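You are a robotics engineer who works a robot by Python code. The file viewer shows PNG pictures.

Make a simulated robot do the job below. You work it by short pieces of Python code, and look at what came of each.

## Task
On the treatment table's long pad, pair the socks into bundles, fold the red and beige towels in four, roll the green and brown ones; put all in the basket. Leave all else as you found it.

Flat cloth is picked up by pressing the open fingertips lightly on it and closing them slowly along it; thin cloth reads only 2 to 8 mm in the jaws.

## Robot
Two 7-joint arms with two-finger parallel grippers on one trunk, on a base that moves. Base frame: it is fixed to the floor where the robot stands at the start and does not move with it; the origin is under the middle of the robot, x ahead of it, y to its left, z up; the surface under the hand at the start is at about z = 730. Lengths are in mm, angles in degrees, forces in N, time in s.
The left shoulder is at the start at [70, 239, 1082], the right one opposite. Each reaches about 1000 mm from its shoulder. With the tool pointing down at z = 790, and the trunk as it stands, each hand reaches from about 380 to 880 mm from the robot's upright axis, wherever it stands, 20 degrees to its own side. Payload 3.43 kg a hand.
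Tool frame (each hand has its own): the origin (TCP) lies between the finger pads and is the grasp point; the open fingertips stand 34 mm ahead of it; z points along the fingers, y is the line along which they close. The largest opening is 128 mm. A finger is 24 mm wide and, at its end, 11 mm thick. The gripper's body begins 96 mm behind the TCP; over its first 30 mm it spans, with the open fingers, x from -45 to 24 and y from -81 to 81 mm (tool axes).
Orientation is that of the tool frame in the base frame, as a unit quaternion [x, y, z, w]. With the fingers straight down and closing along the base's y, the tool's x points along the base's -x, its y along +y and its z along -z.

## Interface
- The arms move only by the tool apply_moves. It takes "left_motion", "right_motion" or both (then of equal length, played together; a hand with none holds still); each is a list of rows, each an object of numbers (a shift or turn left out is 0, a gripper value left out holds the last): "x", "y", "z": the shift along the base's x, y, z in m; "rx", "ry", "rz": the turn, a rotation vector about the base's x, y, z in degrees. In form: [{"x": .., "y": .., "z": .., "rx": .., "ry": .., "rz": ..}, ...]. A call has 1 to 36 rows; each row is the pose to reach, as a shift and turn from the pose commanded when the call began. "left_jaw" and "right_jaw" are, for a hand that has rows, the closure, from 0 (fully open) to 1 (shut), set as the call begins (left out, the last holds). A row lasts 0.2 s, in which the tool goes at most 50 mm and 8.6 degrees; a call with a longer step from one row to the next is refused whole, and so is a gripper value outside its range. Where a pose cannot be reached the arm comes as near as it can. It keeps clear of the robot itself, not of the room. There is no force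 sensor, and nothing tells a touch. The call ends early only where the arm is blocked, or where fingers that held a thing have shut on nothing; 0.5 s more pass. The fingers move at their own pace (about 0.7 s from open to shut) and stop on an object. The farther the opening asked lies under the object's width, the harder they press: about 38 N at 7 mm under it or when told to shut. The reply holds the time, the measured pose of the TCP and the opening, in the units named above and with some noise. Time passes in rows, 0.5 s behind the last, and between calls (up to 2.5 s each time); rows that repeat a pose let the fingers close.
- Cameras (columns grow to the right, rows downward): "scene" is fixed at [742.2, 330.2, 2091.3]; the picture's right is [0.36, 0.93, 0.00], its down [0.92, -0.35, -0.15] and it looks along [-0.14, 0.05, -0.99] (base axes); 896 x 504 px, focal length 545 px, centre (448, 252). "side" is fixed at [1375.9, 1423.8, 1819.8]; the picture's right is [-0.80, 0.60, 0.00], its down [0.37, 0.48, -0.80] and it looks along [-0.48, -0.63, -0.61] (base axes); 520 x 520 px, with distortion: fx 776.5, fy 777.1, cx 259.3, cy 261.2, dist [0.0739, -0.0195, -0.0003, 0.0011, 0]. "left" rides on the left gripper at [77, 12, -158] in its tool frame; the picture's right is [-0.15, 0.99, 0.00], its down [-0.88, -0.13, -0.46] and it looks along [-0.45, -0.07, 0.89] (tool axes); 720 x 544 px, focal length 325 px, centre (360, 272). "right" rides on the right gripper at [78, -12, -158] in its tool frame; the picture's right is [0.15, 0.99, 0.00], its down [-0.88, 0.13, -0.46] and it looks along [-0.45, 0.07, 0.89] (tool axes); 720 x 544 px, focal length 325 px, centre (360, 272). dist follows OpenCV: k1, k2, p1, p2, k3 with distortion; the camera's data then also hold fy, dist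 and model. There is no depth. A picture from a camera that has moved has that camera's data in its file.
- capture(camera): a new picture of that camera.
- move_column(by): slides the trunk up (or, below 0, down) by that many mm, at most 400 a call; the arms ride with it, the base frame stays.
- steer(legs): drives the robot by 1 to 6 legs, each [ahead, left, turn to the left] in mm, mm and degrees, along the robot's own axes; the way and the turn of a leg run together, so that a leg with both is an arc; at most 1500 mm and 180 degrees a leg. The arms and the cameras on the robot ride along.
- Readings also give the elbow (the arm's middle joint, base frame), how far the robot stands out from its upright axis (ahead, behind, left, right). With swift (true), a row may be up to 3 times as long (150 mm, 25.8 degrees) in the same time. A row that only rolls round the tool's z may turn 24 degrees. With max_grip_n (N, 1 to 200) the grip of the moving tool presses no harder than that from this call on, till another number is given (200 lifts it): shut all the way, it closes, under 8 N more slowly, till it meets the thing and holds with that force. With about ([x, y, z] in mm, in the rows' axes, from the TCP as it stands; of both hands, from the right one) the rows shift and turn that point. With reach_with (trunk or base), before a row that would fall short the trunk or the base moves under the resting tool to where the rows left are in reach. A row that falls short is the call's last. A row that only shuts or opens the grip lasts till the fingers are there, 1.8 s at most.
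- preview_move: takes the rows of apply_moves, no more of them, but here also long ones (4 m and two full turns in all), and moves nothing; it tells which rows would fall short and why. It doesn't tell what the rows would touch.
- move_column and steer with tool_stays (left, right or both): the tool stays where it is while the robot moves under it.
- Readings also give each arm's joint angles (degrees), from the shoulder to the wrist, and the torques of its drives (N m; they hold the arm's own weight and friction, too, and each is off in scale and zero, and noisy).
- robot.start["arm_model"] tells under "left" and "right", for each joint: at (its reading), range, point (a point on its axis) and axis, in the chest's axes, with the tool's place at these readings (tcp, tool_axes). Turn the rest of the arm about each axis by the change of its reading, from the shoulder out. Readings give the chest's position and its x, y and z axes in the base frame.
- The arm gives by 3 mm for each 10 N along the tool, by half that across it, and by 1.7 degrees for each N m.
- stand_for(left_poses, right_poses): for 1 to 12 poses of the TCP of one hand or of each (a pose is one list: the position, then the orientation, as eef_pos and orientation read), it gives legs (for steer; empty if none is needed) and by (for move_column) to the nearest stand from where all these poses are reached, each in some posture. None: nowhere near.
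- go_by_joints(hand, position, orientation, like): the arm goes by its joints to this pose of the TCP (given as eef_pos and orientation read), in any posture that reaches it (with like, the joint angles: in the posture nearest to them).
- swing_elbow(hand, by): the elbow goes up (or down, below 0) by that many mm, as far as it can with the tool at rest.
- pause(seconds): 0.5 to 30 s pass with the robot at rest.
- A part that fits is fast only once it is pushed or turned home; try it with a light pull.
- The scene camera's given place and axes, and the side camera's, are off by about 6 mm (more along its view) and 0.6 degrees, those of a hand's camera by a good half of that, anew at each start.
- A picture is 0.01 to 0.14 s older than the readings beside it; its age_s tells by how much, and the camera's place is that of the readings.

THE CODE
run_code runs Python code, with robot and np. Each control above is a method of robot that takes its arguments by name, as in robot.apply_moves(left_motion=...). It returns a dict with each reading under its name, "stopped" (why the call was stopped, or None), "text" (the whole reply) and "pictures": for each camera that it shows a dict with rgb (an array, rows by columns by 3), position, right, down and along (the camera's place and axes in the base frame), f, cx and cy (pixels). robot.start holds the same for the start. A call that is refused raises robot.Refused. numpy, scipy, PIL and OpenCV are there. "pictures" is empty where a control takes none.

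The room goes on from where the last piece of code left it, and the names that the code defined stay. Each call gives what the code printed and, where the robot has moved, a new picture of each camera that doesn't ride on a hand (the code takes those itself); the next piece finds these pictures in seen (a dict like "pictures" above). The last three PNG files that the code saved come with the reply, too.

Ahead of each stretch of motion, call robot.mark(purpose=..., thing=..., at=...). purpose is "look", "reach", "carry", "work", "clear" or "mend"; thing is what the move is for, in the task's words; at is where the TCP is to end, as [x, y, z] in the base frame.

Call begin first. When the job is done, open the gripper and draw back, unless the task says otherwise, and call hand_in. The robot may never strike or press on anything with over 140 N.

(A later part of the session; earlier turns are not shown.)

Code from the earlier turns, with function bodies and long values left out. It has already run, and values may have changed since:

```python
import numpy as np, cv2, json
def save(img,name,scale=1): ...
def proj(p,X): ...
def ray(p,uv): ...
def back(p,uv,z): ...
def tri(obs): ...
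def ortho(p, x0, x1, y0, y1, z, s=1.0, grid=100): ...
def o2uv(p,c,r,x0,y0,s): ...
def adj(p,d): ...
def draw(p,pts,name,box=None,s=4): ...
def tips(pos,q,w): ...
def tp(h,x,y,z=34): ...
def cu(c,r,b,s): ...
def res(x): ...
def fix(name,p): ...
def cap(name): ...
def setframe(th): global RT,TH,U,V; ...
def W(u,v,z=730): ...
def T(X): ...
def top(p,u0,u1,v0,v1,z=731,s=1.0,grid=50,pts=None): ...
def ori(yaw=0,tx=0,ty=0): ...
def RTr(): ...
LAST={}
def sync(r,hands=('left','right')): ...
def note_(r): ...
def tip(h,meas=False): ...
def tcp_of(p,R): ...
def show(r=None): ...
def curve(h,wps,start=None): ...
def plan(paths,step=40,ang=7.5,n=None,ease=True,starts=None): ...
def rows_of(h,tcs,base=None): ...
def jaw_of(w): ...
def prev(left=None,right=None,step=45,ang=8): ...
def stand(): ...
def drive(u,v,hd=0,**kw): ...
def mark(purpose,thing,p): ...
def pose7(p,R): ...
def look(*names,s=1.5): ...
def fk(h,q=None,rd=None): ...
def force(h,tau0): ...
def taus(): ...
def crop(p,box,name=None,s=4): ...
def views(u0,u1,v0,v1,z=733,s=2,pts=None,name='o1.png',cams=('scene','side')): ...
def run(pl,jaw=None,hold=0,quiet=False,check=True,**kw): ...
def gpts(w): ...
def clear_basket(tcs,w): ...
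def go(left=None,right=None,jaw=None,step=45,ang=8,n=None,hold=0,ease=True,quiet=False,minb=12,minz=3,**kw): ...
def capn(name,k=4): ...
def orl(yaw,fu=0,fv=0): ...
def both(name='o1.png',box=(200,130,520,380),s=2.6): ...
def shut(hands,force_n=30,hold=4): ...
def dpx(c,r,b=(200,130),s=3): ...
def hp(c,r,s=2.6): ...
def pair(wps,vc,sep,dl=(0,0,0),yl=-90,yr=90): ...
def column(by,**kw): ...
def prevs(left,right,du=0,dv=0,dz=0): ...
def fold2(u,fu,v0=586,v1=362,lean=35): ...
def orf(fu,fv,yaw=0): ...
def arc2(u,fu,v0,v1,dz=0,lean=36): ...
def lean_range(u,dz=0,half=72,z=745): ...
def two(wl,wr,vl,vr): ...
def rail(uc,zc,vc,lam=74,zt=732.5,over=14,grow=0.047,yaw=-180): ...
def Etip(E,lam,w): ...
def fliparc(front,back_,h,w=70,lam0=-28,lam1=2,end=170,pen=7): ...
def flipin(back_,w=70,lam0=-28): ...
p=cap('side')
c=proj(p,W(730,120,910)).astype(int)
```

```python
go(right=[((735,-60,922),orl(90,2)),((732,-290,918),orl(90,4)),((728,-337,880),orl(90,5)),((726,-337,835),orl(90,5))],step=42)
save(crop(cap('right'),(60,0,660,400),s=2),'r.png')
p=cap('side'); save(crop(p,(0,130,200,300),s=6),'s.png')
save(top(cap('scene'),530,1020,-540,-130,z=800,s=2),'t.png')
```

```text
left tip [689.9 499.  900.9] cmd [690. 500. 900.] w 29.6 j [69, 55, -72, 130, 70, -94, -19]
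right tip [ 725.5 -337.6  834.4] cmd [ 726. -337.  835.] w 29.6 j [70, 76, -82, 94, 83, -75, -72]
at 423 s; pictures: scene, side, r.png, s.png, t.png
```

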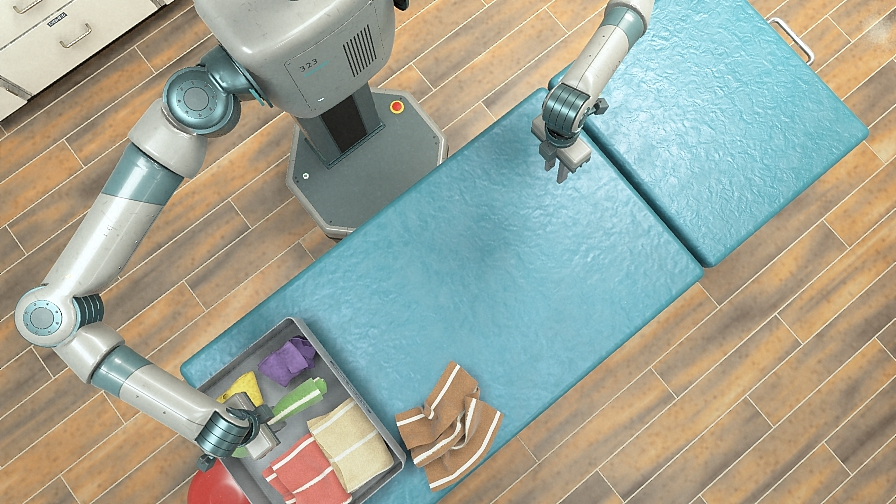

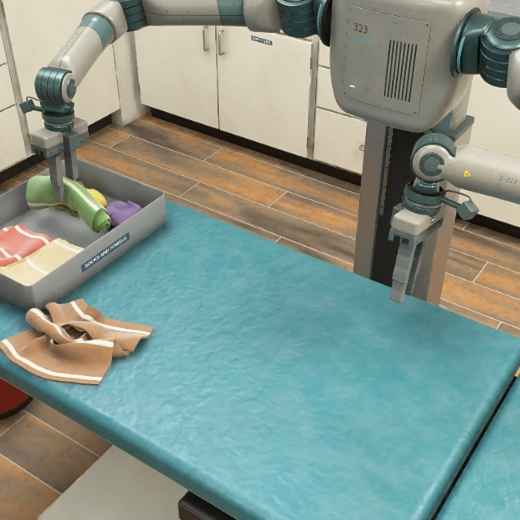

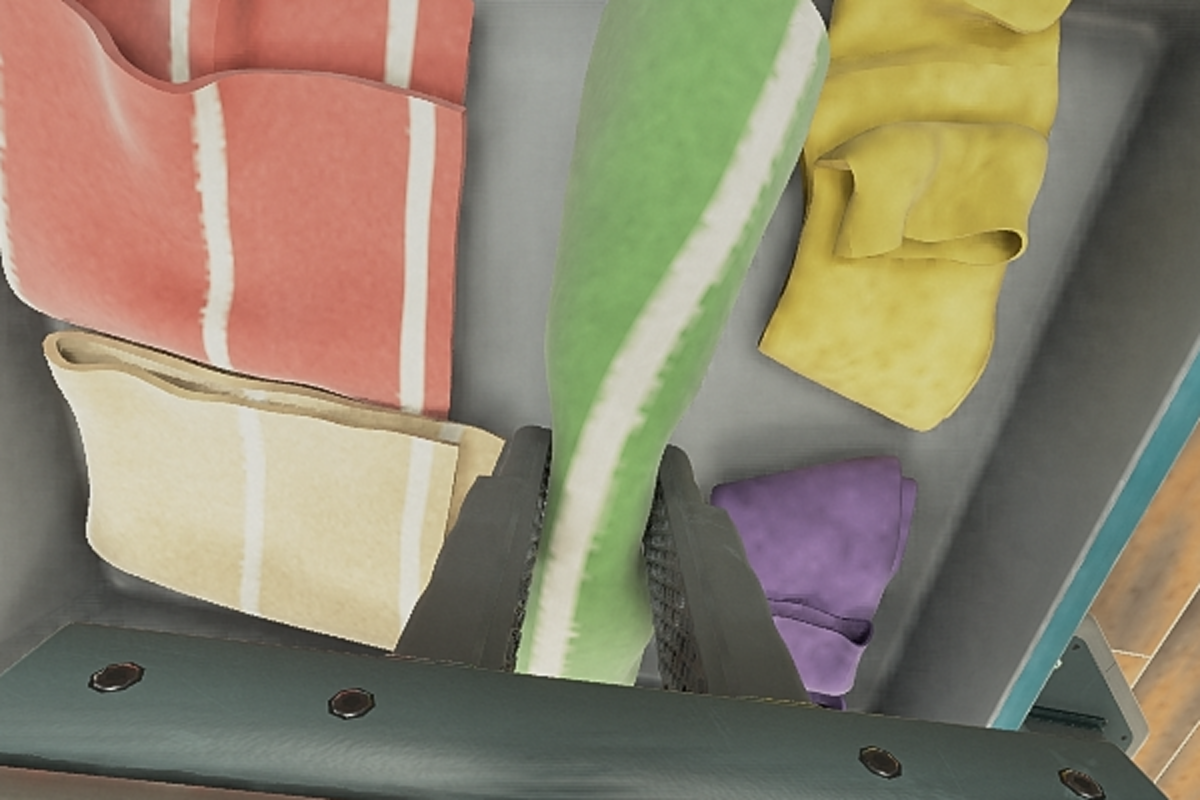

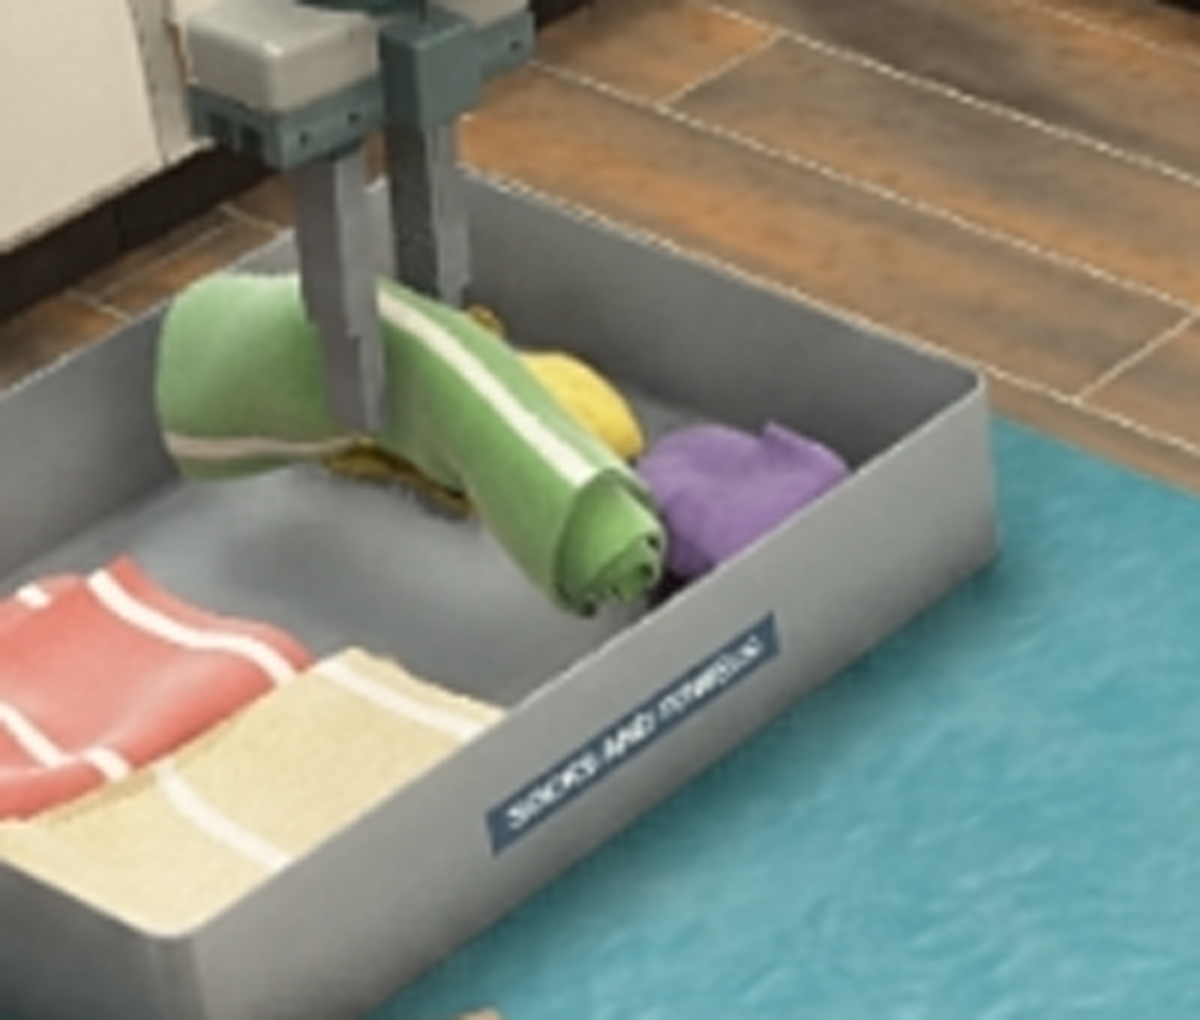

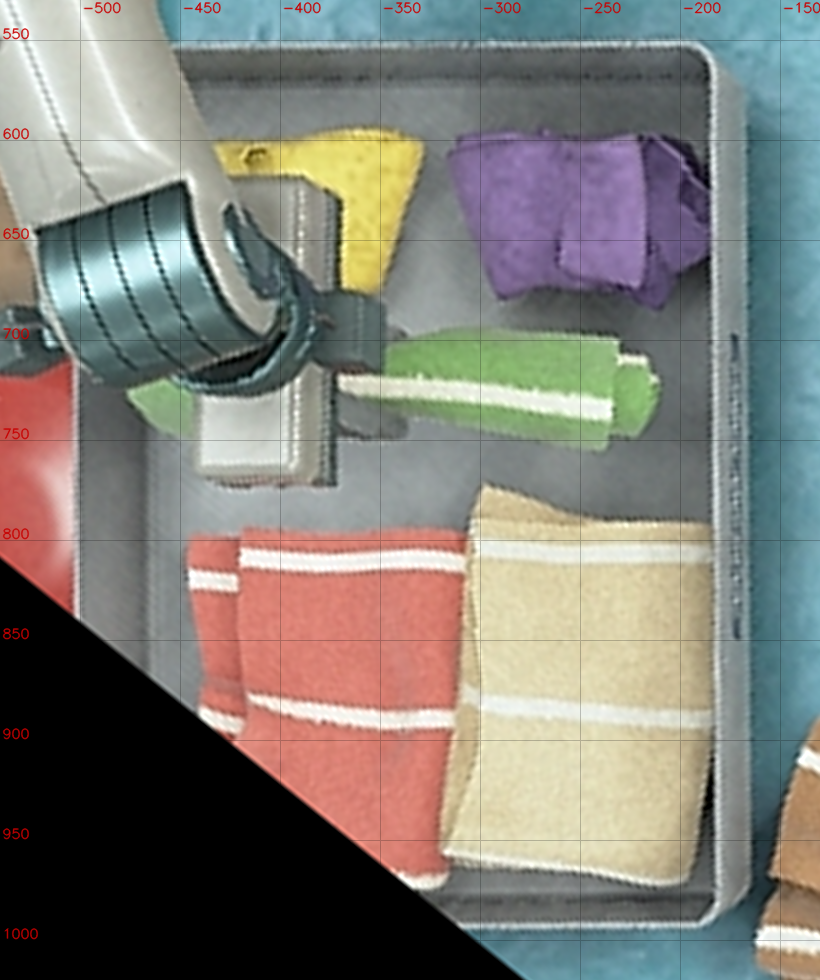

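```python
go(right=[((726,-336,792),orl(90,5)),((736,-336,770),orl(90,5)),((753,-336,752),orl(90,6)),((764,-336,741),orl(90,7))],step=14)
save(crop(cap('right'),(60,0,660,400),s=2),'r.png')
p=cap('side'); save(crop(p,(0,130,200,300),s=6),'s.png')
save(top(cap('scene'),530,1020,-540,-130,z=755,s=2),'t.png')
```

```text
left tip [689.7 499.2 901. ] cmd [690. 500. 900.] w 29.6 j [69, 55, -72, 130, 70, -94, -19]
right tip [ 763.2 -335.8  742. ] cmd [ 764. -336.  741.] w 29.6 j [65, 69, -87, 83, 80, -62, -73]
at 426 s; pictures: scene, side, r.png, s.png, t.png
```

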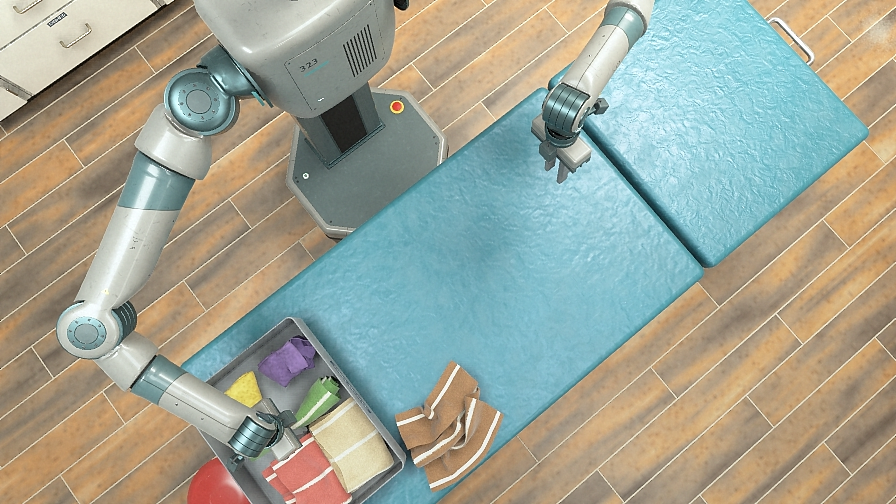

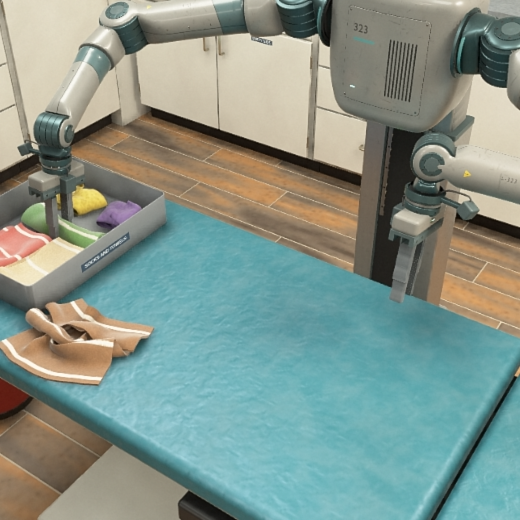

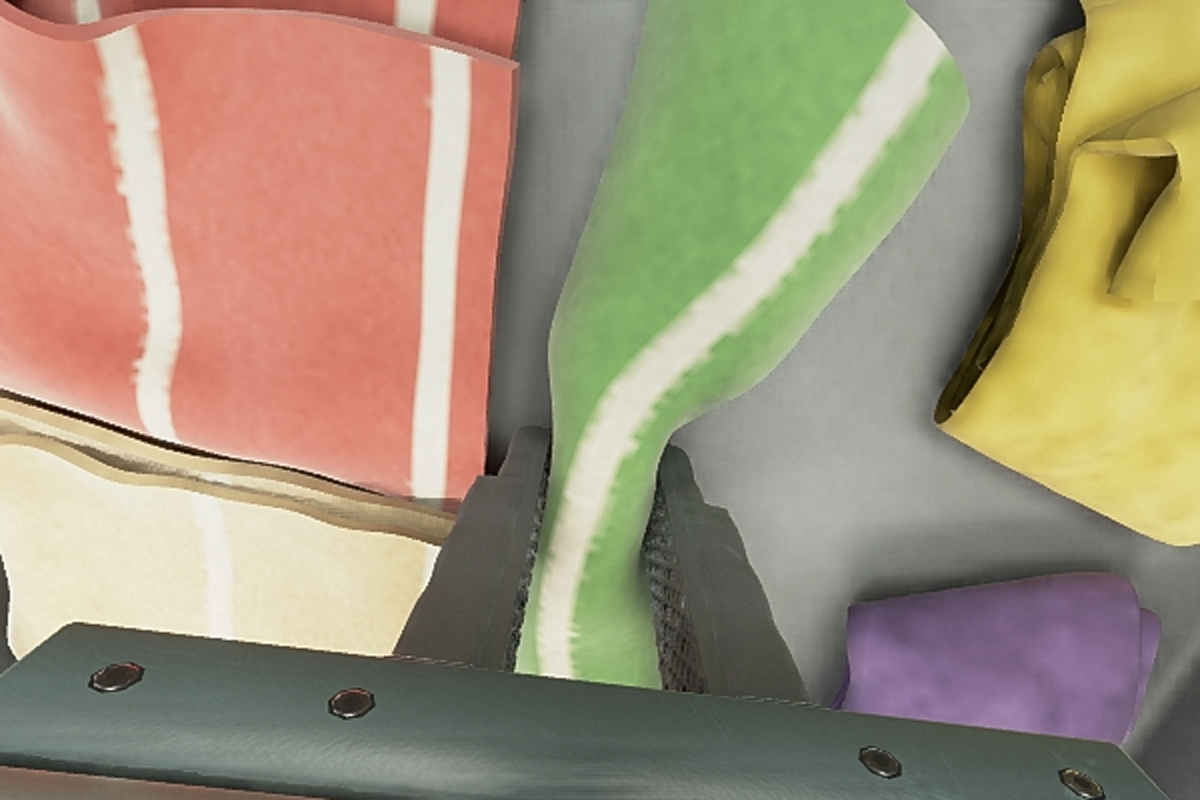

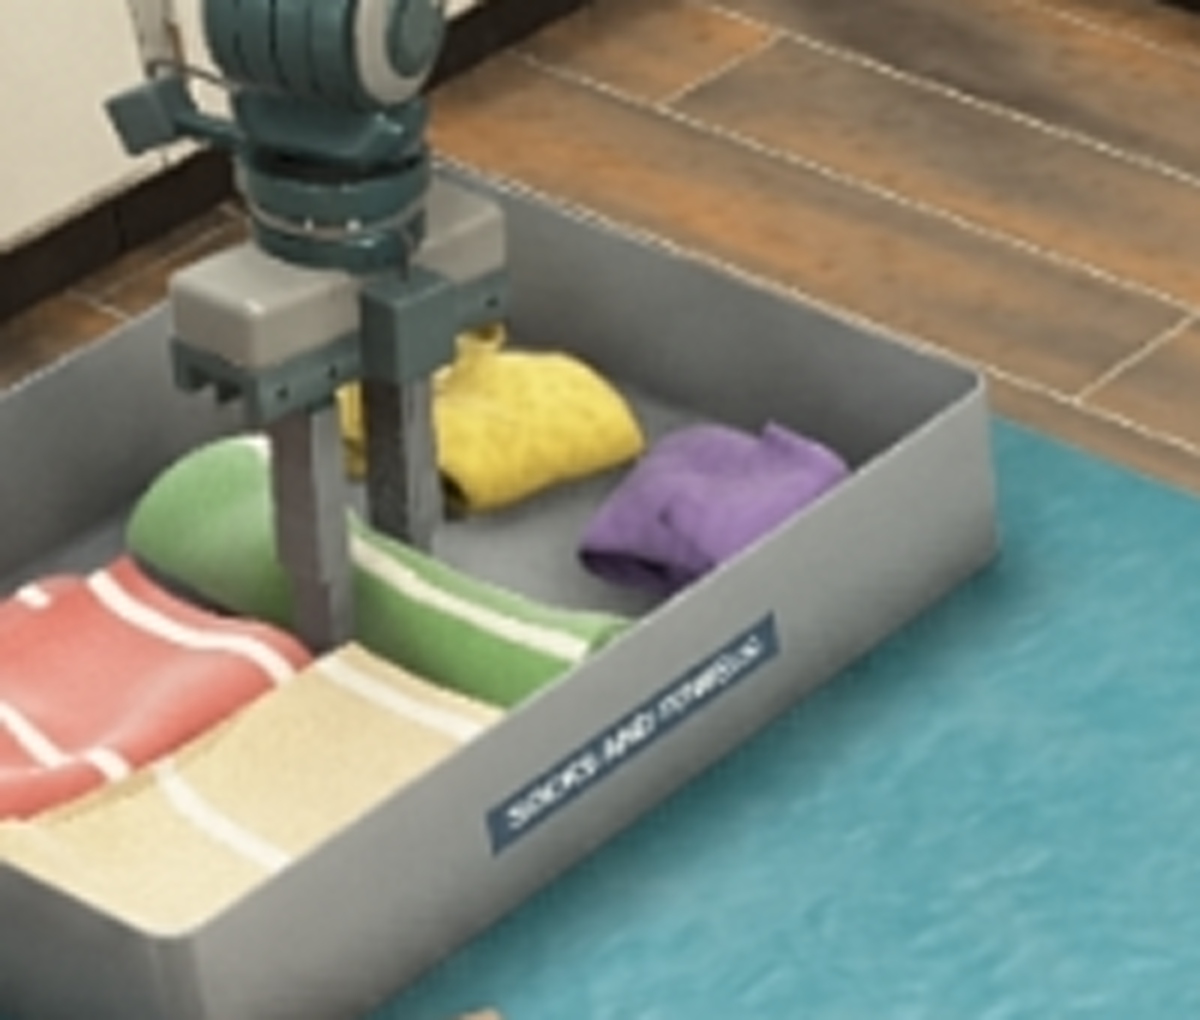

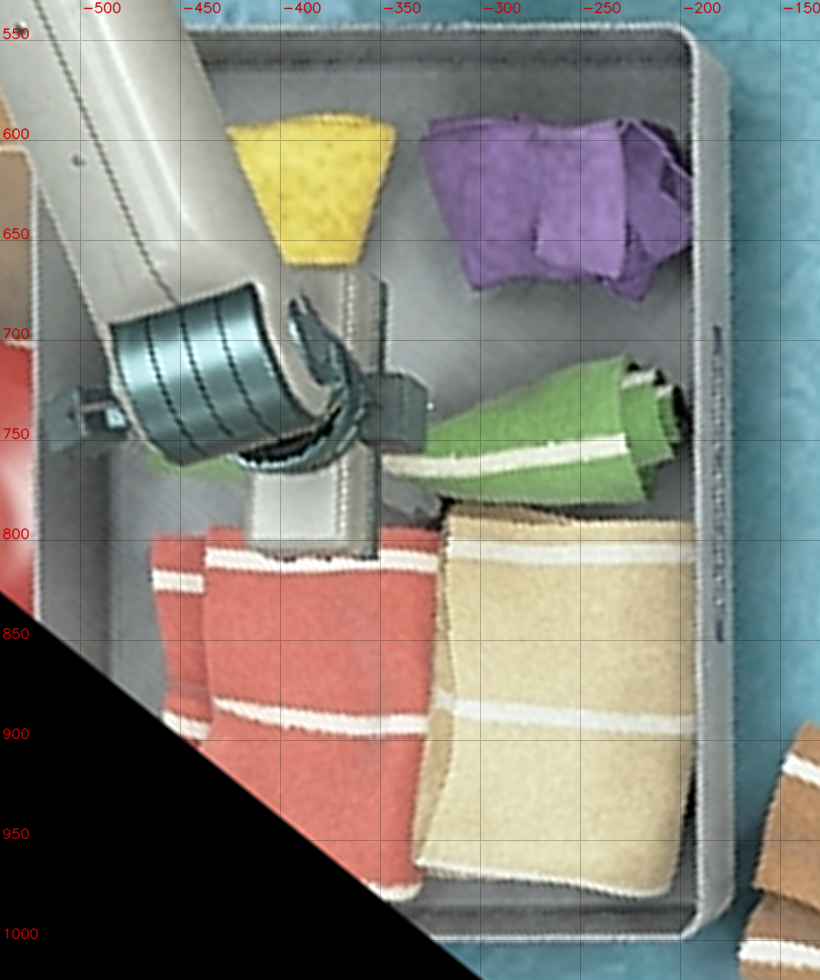

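```python
go(right=[((753,-336,739),orl(90,6))],n=1,quiet=True)
mark('clear','green towel roll',(745,-330,880))
go(right=[((750,-336,744),orl(90,6))],n=1,hold=1,jaw={'right':66})
save(crop(cap('right'),(60,0,660,400),s=2),'r.png')
p=cap('side'); save(crop(p,(0,130,200,300),s=5),'s.png')
```

```text
left tip [689.9 499.  900.9] cmd [690. 500. 900.] w 29.6 j [69, 55, -72, 130, 70, -94, -19]
right tip [ 749.6 -335.6  743.2] cmd [ 750. -336.  744.] w 65.5 j [65, 70, -86, 85, 80, -63, -73]
at 427 s; pictures: scene, side, r.png, s.png
```

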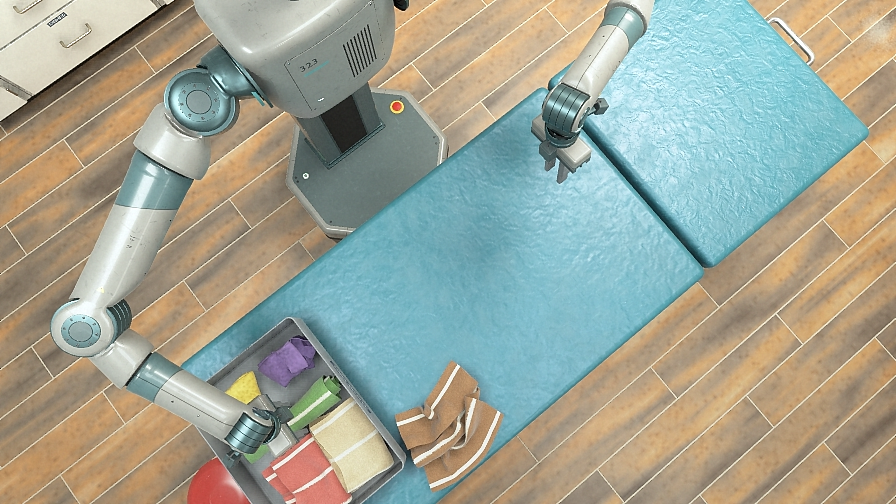

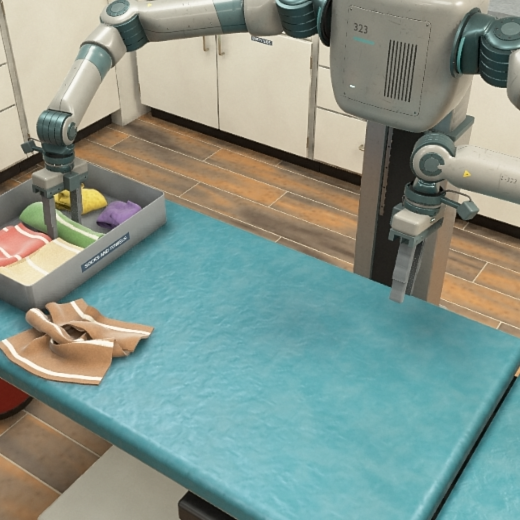

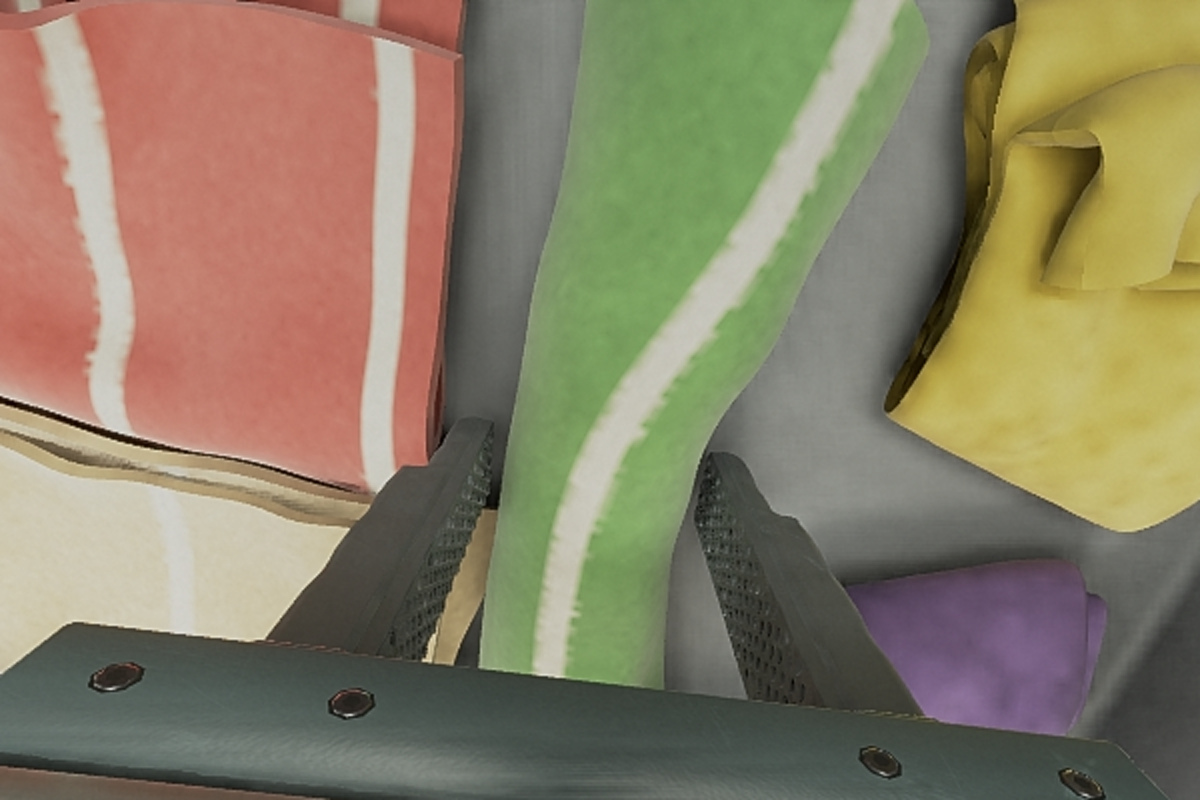

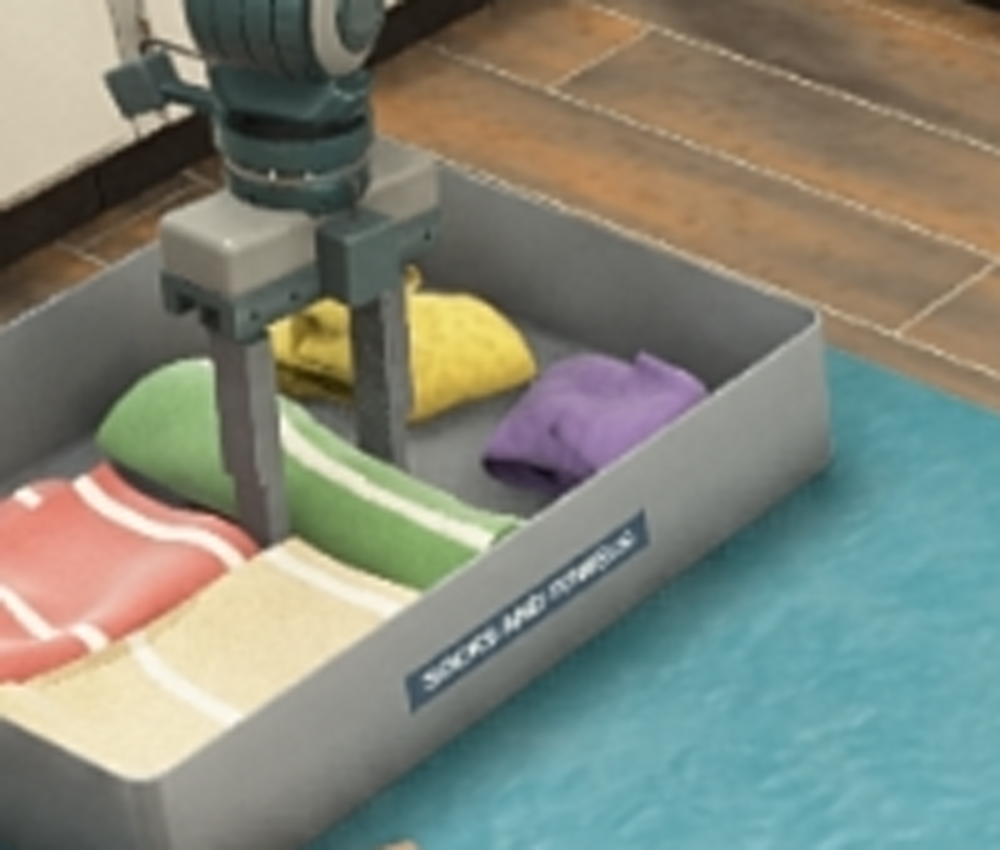

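```python
go(right=[((749,-336,800),orl(90,6)),((755,-322,860),orl(90,6)),((775,-270,890),orl(90,6))],step=40)
save(cap('right')['rgb'],'r.png',2)
save(top(cap('scene'),530,1020,-540,-130,z=755,s=2),'t.png')
import linecache
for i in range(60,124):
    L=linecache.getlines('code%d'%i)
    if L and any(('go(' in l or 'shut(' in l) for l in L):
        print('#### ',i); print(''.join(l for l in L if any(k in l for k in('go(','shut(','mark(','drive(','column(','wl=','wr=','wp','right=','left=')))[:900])
```

```text
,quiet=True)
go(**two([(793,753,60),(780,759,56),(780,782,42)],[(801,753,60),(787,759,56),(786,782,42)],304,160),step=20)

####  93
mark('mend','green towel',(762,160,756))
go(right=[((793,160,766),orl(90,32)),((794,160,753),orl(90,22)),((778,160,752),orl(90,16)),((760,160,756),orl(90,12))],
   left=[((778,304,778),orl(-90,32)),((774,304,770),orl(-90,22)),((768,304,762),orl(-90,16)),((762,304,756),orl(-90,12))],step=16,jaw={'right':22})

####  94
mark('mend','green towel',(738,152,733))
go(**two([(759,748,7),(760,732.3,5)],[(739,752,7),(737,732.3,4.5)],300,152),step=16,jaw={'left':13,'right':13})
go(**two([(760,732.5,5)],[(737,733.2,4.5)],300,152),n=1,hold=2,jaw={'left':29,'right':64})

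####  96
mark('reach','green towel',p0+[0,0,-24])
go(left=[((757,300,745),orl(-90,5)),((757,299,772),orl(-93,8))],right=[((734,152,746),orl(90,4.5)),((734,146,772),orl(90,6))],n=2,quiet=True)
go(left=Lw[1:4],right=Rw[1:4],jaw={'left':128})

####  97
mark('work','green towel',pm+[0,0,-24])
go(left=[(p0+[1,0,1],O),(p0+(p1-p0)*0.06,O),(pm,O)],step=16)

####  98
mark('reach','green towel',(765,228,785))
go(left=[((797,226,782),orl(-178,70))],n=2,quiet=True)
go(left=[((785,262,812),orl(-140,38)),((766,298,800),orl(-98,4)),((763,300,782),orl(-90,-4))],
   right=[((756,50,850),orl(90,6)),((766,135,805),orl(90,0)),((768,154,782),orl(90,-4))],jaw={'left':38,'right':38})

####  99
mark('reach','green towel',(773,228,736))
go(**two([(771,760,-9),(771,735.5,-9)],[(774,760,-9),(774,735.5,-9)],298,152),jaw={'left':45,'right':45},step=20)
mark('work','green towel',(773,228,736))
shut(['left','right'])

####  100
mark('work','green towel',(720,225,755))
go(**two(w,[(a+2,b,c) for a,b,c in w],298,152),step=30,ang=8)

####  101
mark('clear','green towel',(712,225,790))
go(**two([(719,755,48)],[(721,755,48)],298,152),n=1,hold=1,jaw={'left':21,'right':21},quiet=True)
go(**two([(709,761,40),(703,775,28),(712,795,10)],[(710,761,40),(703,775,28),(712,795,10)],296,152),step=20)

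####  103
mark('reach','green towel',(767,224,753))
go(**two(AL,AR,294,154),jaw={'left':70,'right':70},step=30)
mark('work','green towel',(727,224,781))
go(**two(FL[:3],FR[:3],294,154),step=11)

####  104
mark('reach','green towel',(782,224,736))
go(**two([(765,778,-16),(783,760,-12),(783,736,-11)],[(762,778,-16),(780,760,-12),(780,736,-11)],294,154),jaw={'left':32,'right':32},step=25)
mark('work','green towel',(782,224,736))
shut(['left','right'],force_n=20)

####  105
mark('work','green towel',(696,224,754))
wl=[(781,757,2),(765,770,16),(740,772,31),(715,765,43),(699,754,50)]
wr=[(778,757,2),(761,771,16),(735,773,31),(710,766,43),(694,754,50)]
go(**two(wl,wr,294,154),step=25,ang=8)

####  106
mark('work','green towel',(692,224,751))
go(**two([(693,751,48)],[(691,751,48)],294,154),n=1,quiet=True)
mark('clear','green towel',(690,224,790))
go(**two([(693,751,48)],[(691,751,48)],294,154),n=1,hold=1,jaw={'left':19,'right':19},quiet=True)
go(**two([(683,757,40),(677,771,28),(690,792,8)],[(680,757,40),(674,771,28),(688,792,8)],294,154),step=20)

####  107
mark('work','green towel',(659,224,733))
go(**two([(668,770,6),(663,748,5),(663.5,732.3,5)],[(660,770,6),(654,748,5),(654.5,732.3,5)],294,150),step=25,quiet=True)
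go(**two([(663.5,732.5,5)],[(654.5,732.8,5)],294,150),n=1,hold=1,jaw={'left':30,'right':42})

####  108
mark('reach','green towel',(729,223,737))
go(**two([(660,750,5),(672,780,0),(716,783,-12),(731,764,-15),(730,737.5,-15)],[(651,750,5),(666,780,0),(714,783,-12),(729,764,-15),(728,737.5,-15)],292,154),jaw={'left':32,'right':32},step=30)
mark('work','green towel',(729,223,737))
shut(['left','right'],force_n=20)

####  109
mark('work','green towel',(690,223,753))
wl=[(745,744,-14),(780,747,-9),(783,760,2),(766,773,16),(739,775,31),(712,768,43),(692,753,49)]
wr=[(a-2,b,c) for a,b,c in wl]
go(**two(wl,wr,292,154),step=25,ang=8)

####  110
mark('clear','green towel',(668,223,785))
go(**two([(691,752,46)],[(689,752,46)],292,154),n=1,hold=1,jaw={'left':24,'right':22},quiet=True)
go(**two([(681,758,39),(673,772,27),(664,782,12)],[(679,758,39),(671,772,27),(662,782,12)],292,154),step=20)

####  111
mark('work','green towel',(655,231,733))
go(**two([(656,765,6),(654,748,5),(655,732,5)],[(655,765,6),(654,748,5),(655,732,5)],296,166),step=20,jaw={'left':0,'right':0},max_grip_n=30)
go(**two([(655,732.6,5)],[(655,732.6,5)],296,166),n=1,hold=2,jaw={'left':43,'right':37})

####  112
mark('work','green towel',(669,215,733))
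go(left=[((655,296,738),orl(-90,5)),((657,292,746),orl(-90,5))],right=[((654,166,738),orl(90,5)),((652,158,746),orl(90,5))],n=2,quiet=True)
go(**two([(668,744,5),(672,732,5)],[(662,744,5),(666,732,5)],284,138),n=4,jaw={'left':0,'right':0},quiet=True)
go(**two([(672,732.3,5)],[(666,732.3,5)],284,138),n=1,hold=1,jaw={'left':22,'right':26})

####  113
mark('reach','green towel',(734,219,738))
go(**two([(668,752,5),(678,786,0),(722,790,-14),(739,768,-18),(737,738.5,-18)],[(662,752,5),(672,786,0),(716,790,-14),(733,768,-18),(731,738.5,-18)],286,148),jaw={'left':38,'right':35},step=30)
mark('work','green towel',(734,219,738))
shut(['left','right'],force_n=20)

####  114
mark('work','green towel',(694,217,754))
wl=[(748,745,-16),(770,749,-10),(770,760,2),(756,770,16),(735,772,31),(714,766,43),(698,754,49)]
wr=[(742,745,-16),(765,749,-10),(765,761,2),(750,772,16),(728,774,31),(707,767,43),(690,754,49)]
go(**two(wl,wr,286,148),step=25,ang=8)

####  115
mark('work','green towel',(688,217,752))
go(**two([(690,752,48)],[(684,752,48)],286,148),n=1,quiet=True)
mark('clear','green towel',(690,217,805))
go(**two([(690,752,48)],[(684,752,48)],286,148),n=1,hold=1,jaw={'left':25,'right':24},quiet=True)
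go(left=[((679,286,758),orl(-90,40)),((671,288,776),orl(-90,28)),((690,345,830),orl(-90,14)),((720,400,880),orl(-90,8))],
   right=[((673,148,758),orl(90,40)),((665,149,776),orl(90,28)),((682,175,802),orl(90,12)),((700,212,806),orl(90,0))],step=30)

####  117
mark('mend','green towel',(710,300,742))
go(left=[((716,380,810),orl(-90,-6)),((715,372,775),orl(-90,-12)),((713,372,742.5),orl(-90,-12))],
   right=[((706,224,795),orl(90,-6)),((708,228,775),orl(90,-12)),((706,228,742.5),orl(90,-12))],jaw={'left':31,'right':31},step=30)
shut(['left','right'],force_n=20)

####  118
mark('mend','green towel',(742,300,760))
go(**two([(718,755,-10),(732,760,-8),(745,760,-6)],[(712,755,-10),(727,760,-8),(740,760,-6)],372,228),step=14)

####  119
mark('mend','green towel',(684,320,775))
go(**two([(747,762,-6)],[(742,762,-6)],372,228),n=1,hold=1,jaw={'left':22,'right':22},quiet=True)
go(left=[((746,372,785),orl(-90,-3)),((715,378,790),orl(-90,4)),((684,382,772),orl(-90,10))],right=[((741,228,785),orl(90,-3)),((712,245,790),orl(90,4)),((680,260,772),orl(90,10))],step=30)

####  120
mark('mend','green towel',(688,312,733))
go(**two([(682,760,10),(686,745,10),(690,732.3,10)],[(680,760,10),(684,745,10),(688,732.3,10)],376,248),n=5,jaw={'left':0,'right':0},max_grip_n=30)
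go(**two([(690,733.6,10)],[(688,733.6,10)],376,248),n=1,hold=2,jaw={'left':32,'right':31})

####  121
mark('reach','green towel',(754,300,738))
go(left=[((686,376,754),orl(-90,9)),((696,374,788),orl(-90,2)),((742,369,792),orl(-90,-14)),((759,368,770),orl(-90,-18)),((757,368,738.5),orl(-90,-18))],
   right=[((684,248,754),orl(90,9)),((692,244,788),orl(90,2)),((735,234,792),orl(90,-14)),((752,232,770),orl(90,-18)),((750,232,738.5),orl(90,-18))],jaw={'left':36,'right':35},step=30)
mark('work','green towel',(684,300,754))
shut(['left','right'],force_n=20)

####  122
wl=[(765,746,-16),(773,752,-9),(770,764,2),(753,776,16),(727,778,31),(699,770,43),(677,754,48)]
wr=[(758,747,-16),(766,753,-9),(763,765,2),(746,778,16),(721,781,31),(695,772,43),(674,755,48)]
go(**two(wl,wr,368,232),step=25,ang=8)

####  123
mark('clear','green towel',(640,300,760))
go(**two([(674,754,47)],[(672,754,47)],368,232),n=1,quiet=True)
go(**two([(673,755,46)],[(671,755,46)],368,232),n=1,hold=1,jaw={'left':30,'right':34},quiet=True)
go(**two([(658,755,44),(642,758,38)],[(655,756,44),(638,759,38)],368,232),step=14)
at 429 s; pictures: scene, side, r.png, t.png
```

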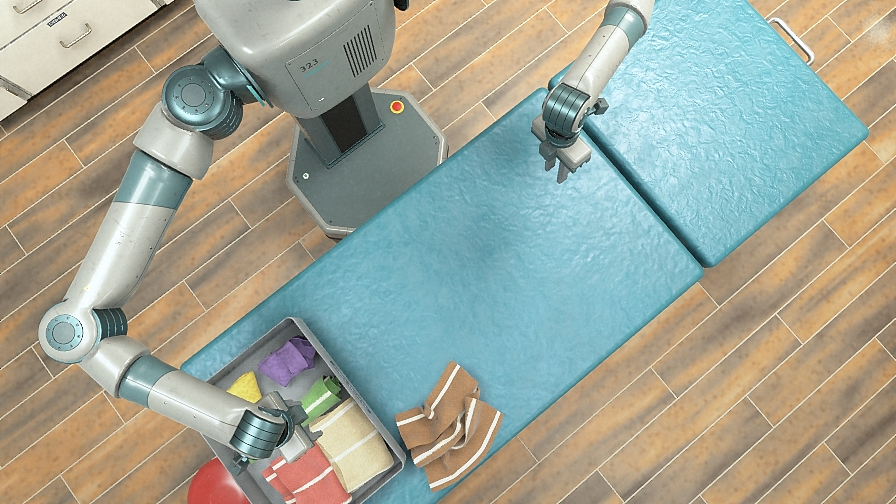

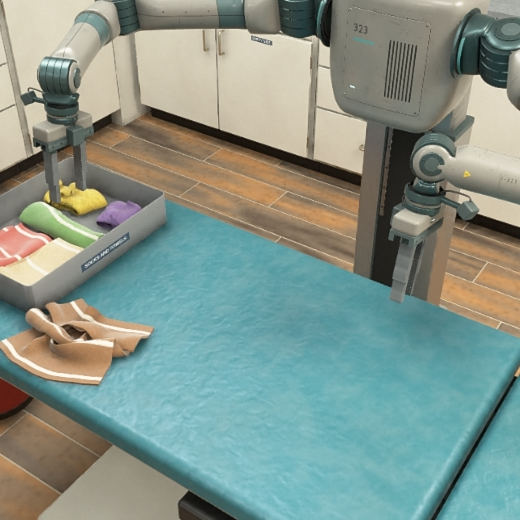

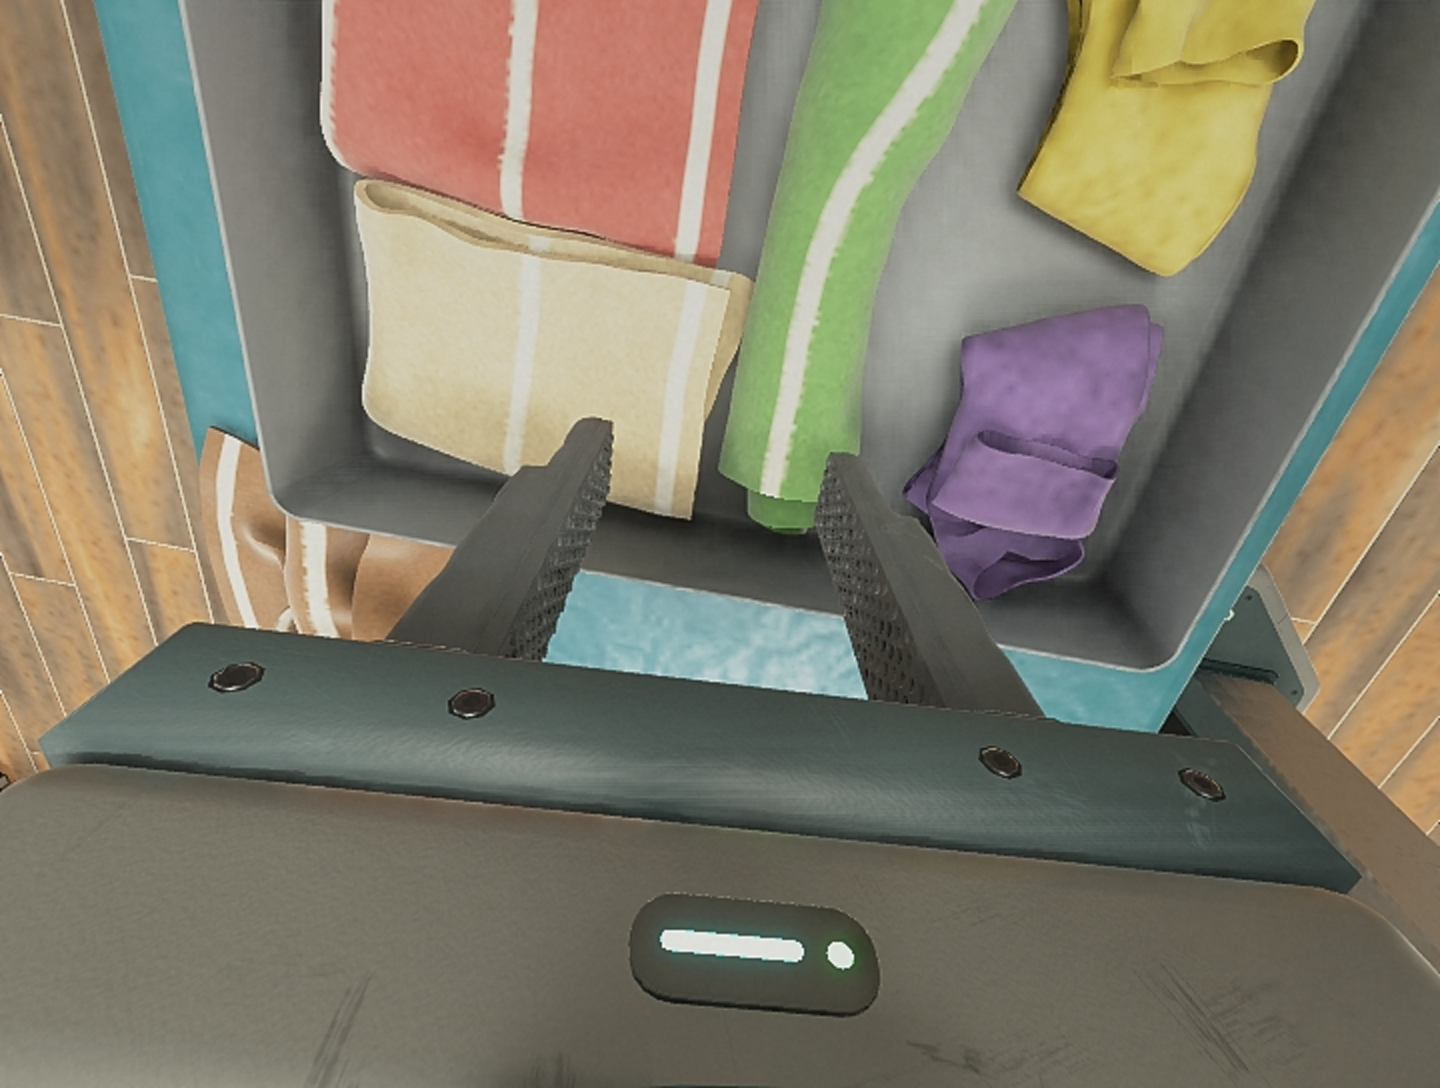

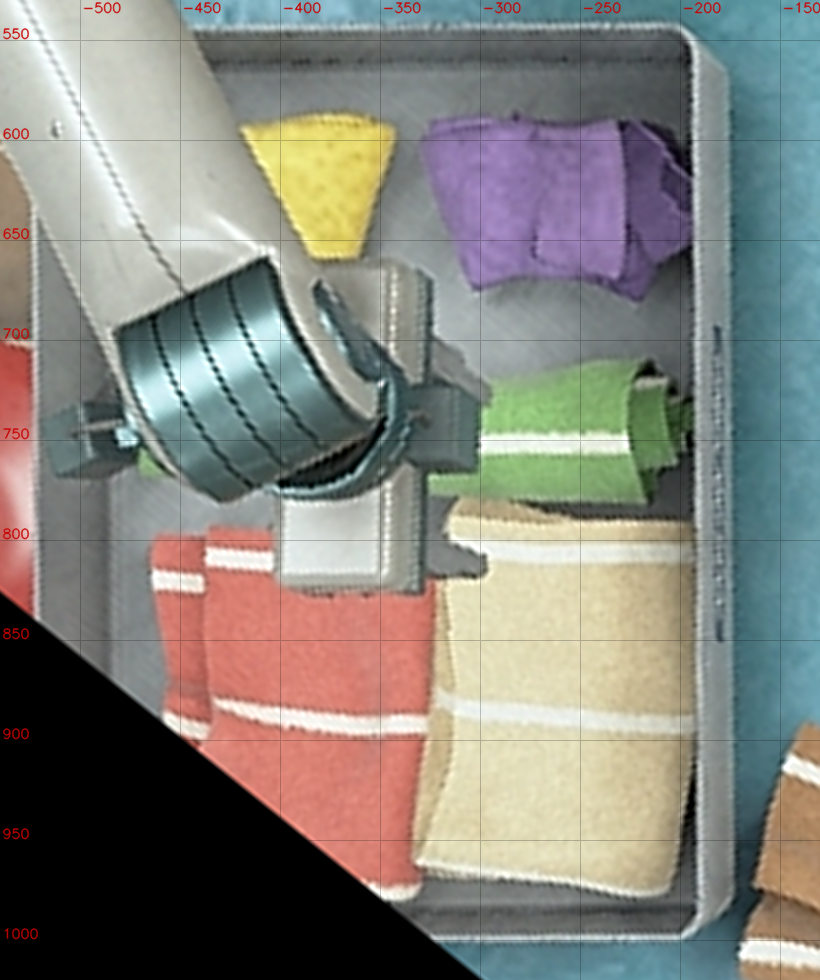

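```python
out=''
for i in range(70,84):
    L=linecache.getlines('code%d'%i)
    if L and any(('go(' in l or 'shut(' in l or 'drive(' in l) for l in L):
        out+='#### %d\n'%i+''.join(l for l in L if any(k in l for k in('go(','shut(','mark(','drive(','column(','wl=','wr=','wp','right=','left=','w=[')))[:700]+'\n'
print(out[:5500])
views(840,1130,-230,110,z=733,s=2.8,name='o1.png')
```

```text
#### 73
mark('work','green towel',(600,vc,1112))
r=go(left=Lw,right=Rw,step=35,max_grip_n=30)

#### 77
mark('work','green towel',(842,vc,885))
r=go(**P,step=35)

#### 78
mark('work','green towel',(888,vc,749))
r=go(**P,step=30,ang=7)

#### 79
mark('work','green towel',(874,249,748))
go(**pair([(874,748,50,249)],vc,190),n=2,quiet=True)
mark('clear','green towel',(842,249,752))
go(**pair([(874,748,50,249)],vc,190),n=1,hold=1,jaw={'left':18,'right':18},quiet=True)
go(**pair([(858,749,50,249),(842,756,46,249),(842,782,32,245)],vc,186),step=25)

#### 80
    return dict(left=[((w[0],vl,w[1]),orl(-90,w[2])) for w in wl],right=[((w[0],vr,w[1]),orl(90,w[2])) for w in wr])
mark('reach','green towel',(885,235,732))
go(**two([(872,782,12),(889,762,-1),(890,745,-3)],[(866,782,12),(880,762,-1),(881,745,-3)],310,160),jaw={'left':36,'right':36},step=30,quiet=True)
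go(**two([(890,732,-3)],[(881,732,-3)],310,160),n=2)

#### 81
mark('work','green towel',(885,235,732))
shut(['left','right'])

#### 82
mark('work','green towel',(839,235,751))
go(**two([(884,750,8),(866,761,28),(848,757,46),(836,751,58)],[(877,749,8),(864,758,28),(851,756,46),(842,751,58)],308,160),step=30,ang=8)
at 429 s; pictures: o1.png
```

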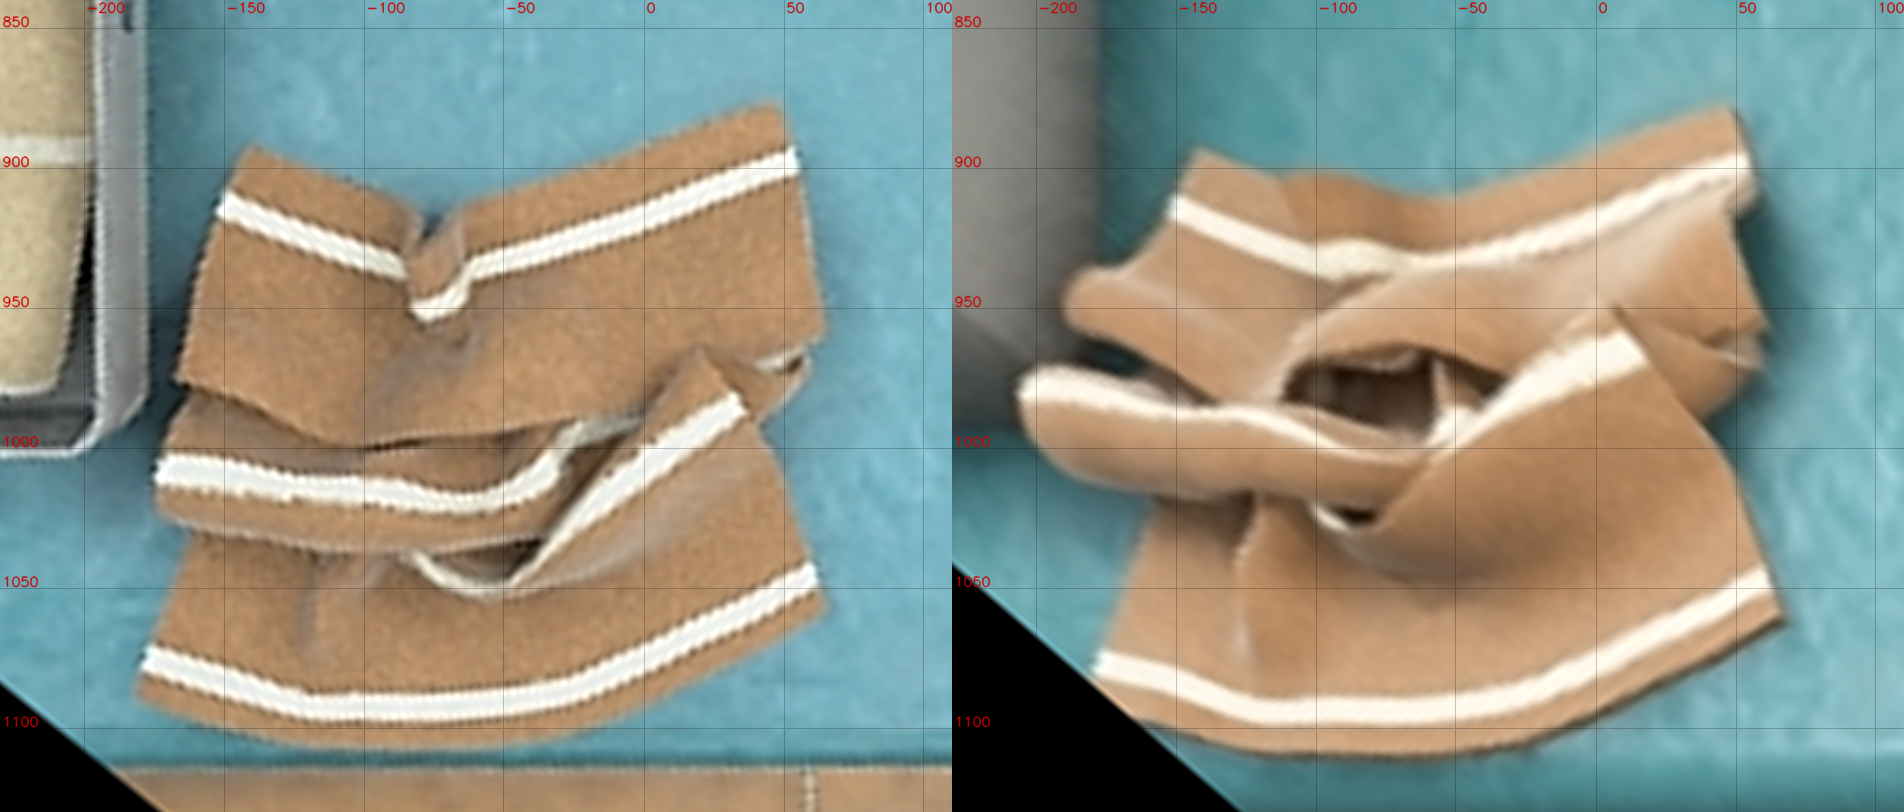

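```python
Lw=[((780,300,870),orl(-86,8)),((880,80,815),orl(-79,4)),((903,32,780),orl(-77,2)),((905,32,731),orl(-77,2))]
Rw=[((840,-190,885),orl(84,5)),((900,-130,840),orl(78,3)),((920,-125,780),orl(76,2)),((922,-126,731),orl(76,2))]
prev(left=Lw,right=Rw)
for u in (940,970,1000):
    prev(**two([(800,860,10),(u,790,0),(u,732,-3)],[(800,860,10),(u,790,0),(u,732,-3)],309,169))
print(stand(),LAST['chest position'])
```

```text
16 rows; left hand would fall short: row 14, 15, 16 (row 14: joint 2 at its end (1 is at the shoulder); short by 36.0 mm and 2.0 degrees; no clear posture reaches the last pose from here; it does with the base 100.0 mm ahead and 0.0 to the left and the trunk moved by -150.0; with reach_with the robot looks for a place from which the rows are in reach)
26 rows; every row is in reach
26 rows; left hand would fall short: row 25, 26 (row 25: the arm is stretched; short by 24.0 mm and 1.0 degrees; the last pose is in reach with the trunk moved by -100.0 mm; with reach_with the robot looks for a place from which the rows are in reach)
right hand would fall short: row 25, 26 (row 25: the arm is stretched; short by 19.0 mm and 1.0 degrees; the last pose is in reach with the trunk moved by -100.0 mm; with reach_with the robot looks for a place from which the rows are in reach)
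27 rows; left hand would fall short: row 24, 25, 26, 27 (row 24: the arm is stretched; short by 15.0 mm and 1.0 degrees; no clear posture reaches the last pose from here; it does with the base 100.0 mm ahead and 0.0 to the left and the trunk moved by -150.0; it does with the tool turned by [9.0, -28.0, 0.0] degrees about the base axes; with reach_with the robot looks for a place from which the rows are in reach)
right hand would fall short: row 24, 25, 26, 27 (row 24: the arm is stretched; short by 13.0 mm and 1.0 degrees; no clear posture reaches the last pose from here; it does with the base 100.0 mm ahead and 0.0 to the left and the trunk moved by -150.0; it does with the tool turned by [10.0, -28.0, 0.0] degrees about the base axes; with reach_with the robot looks for a place from which the rows are in reach)
(array([172.7, 239.3]), 0.3000000000000007) [94.7, 280.5, 1211.0]
at 429 s; pictures: scene, side
```

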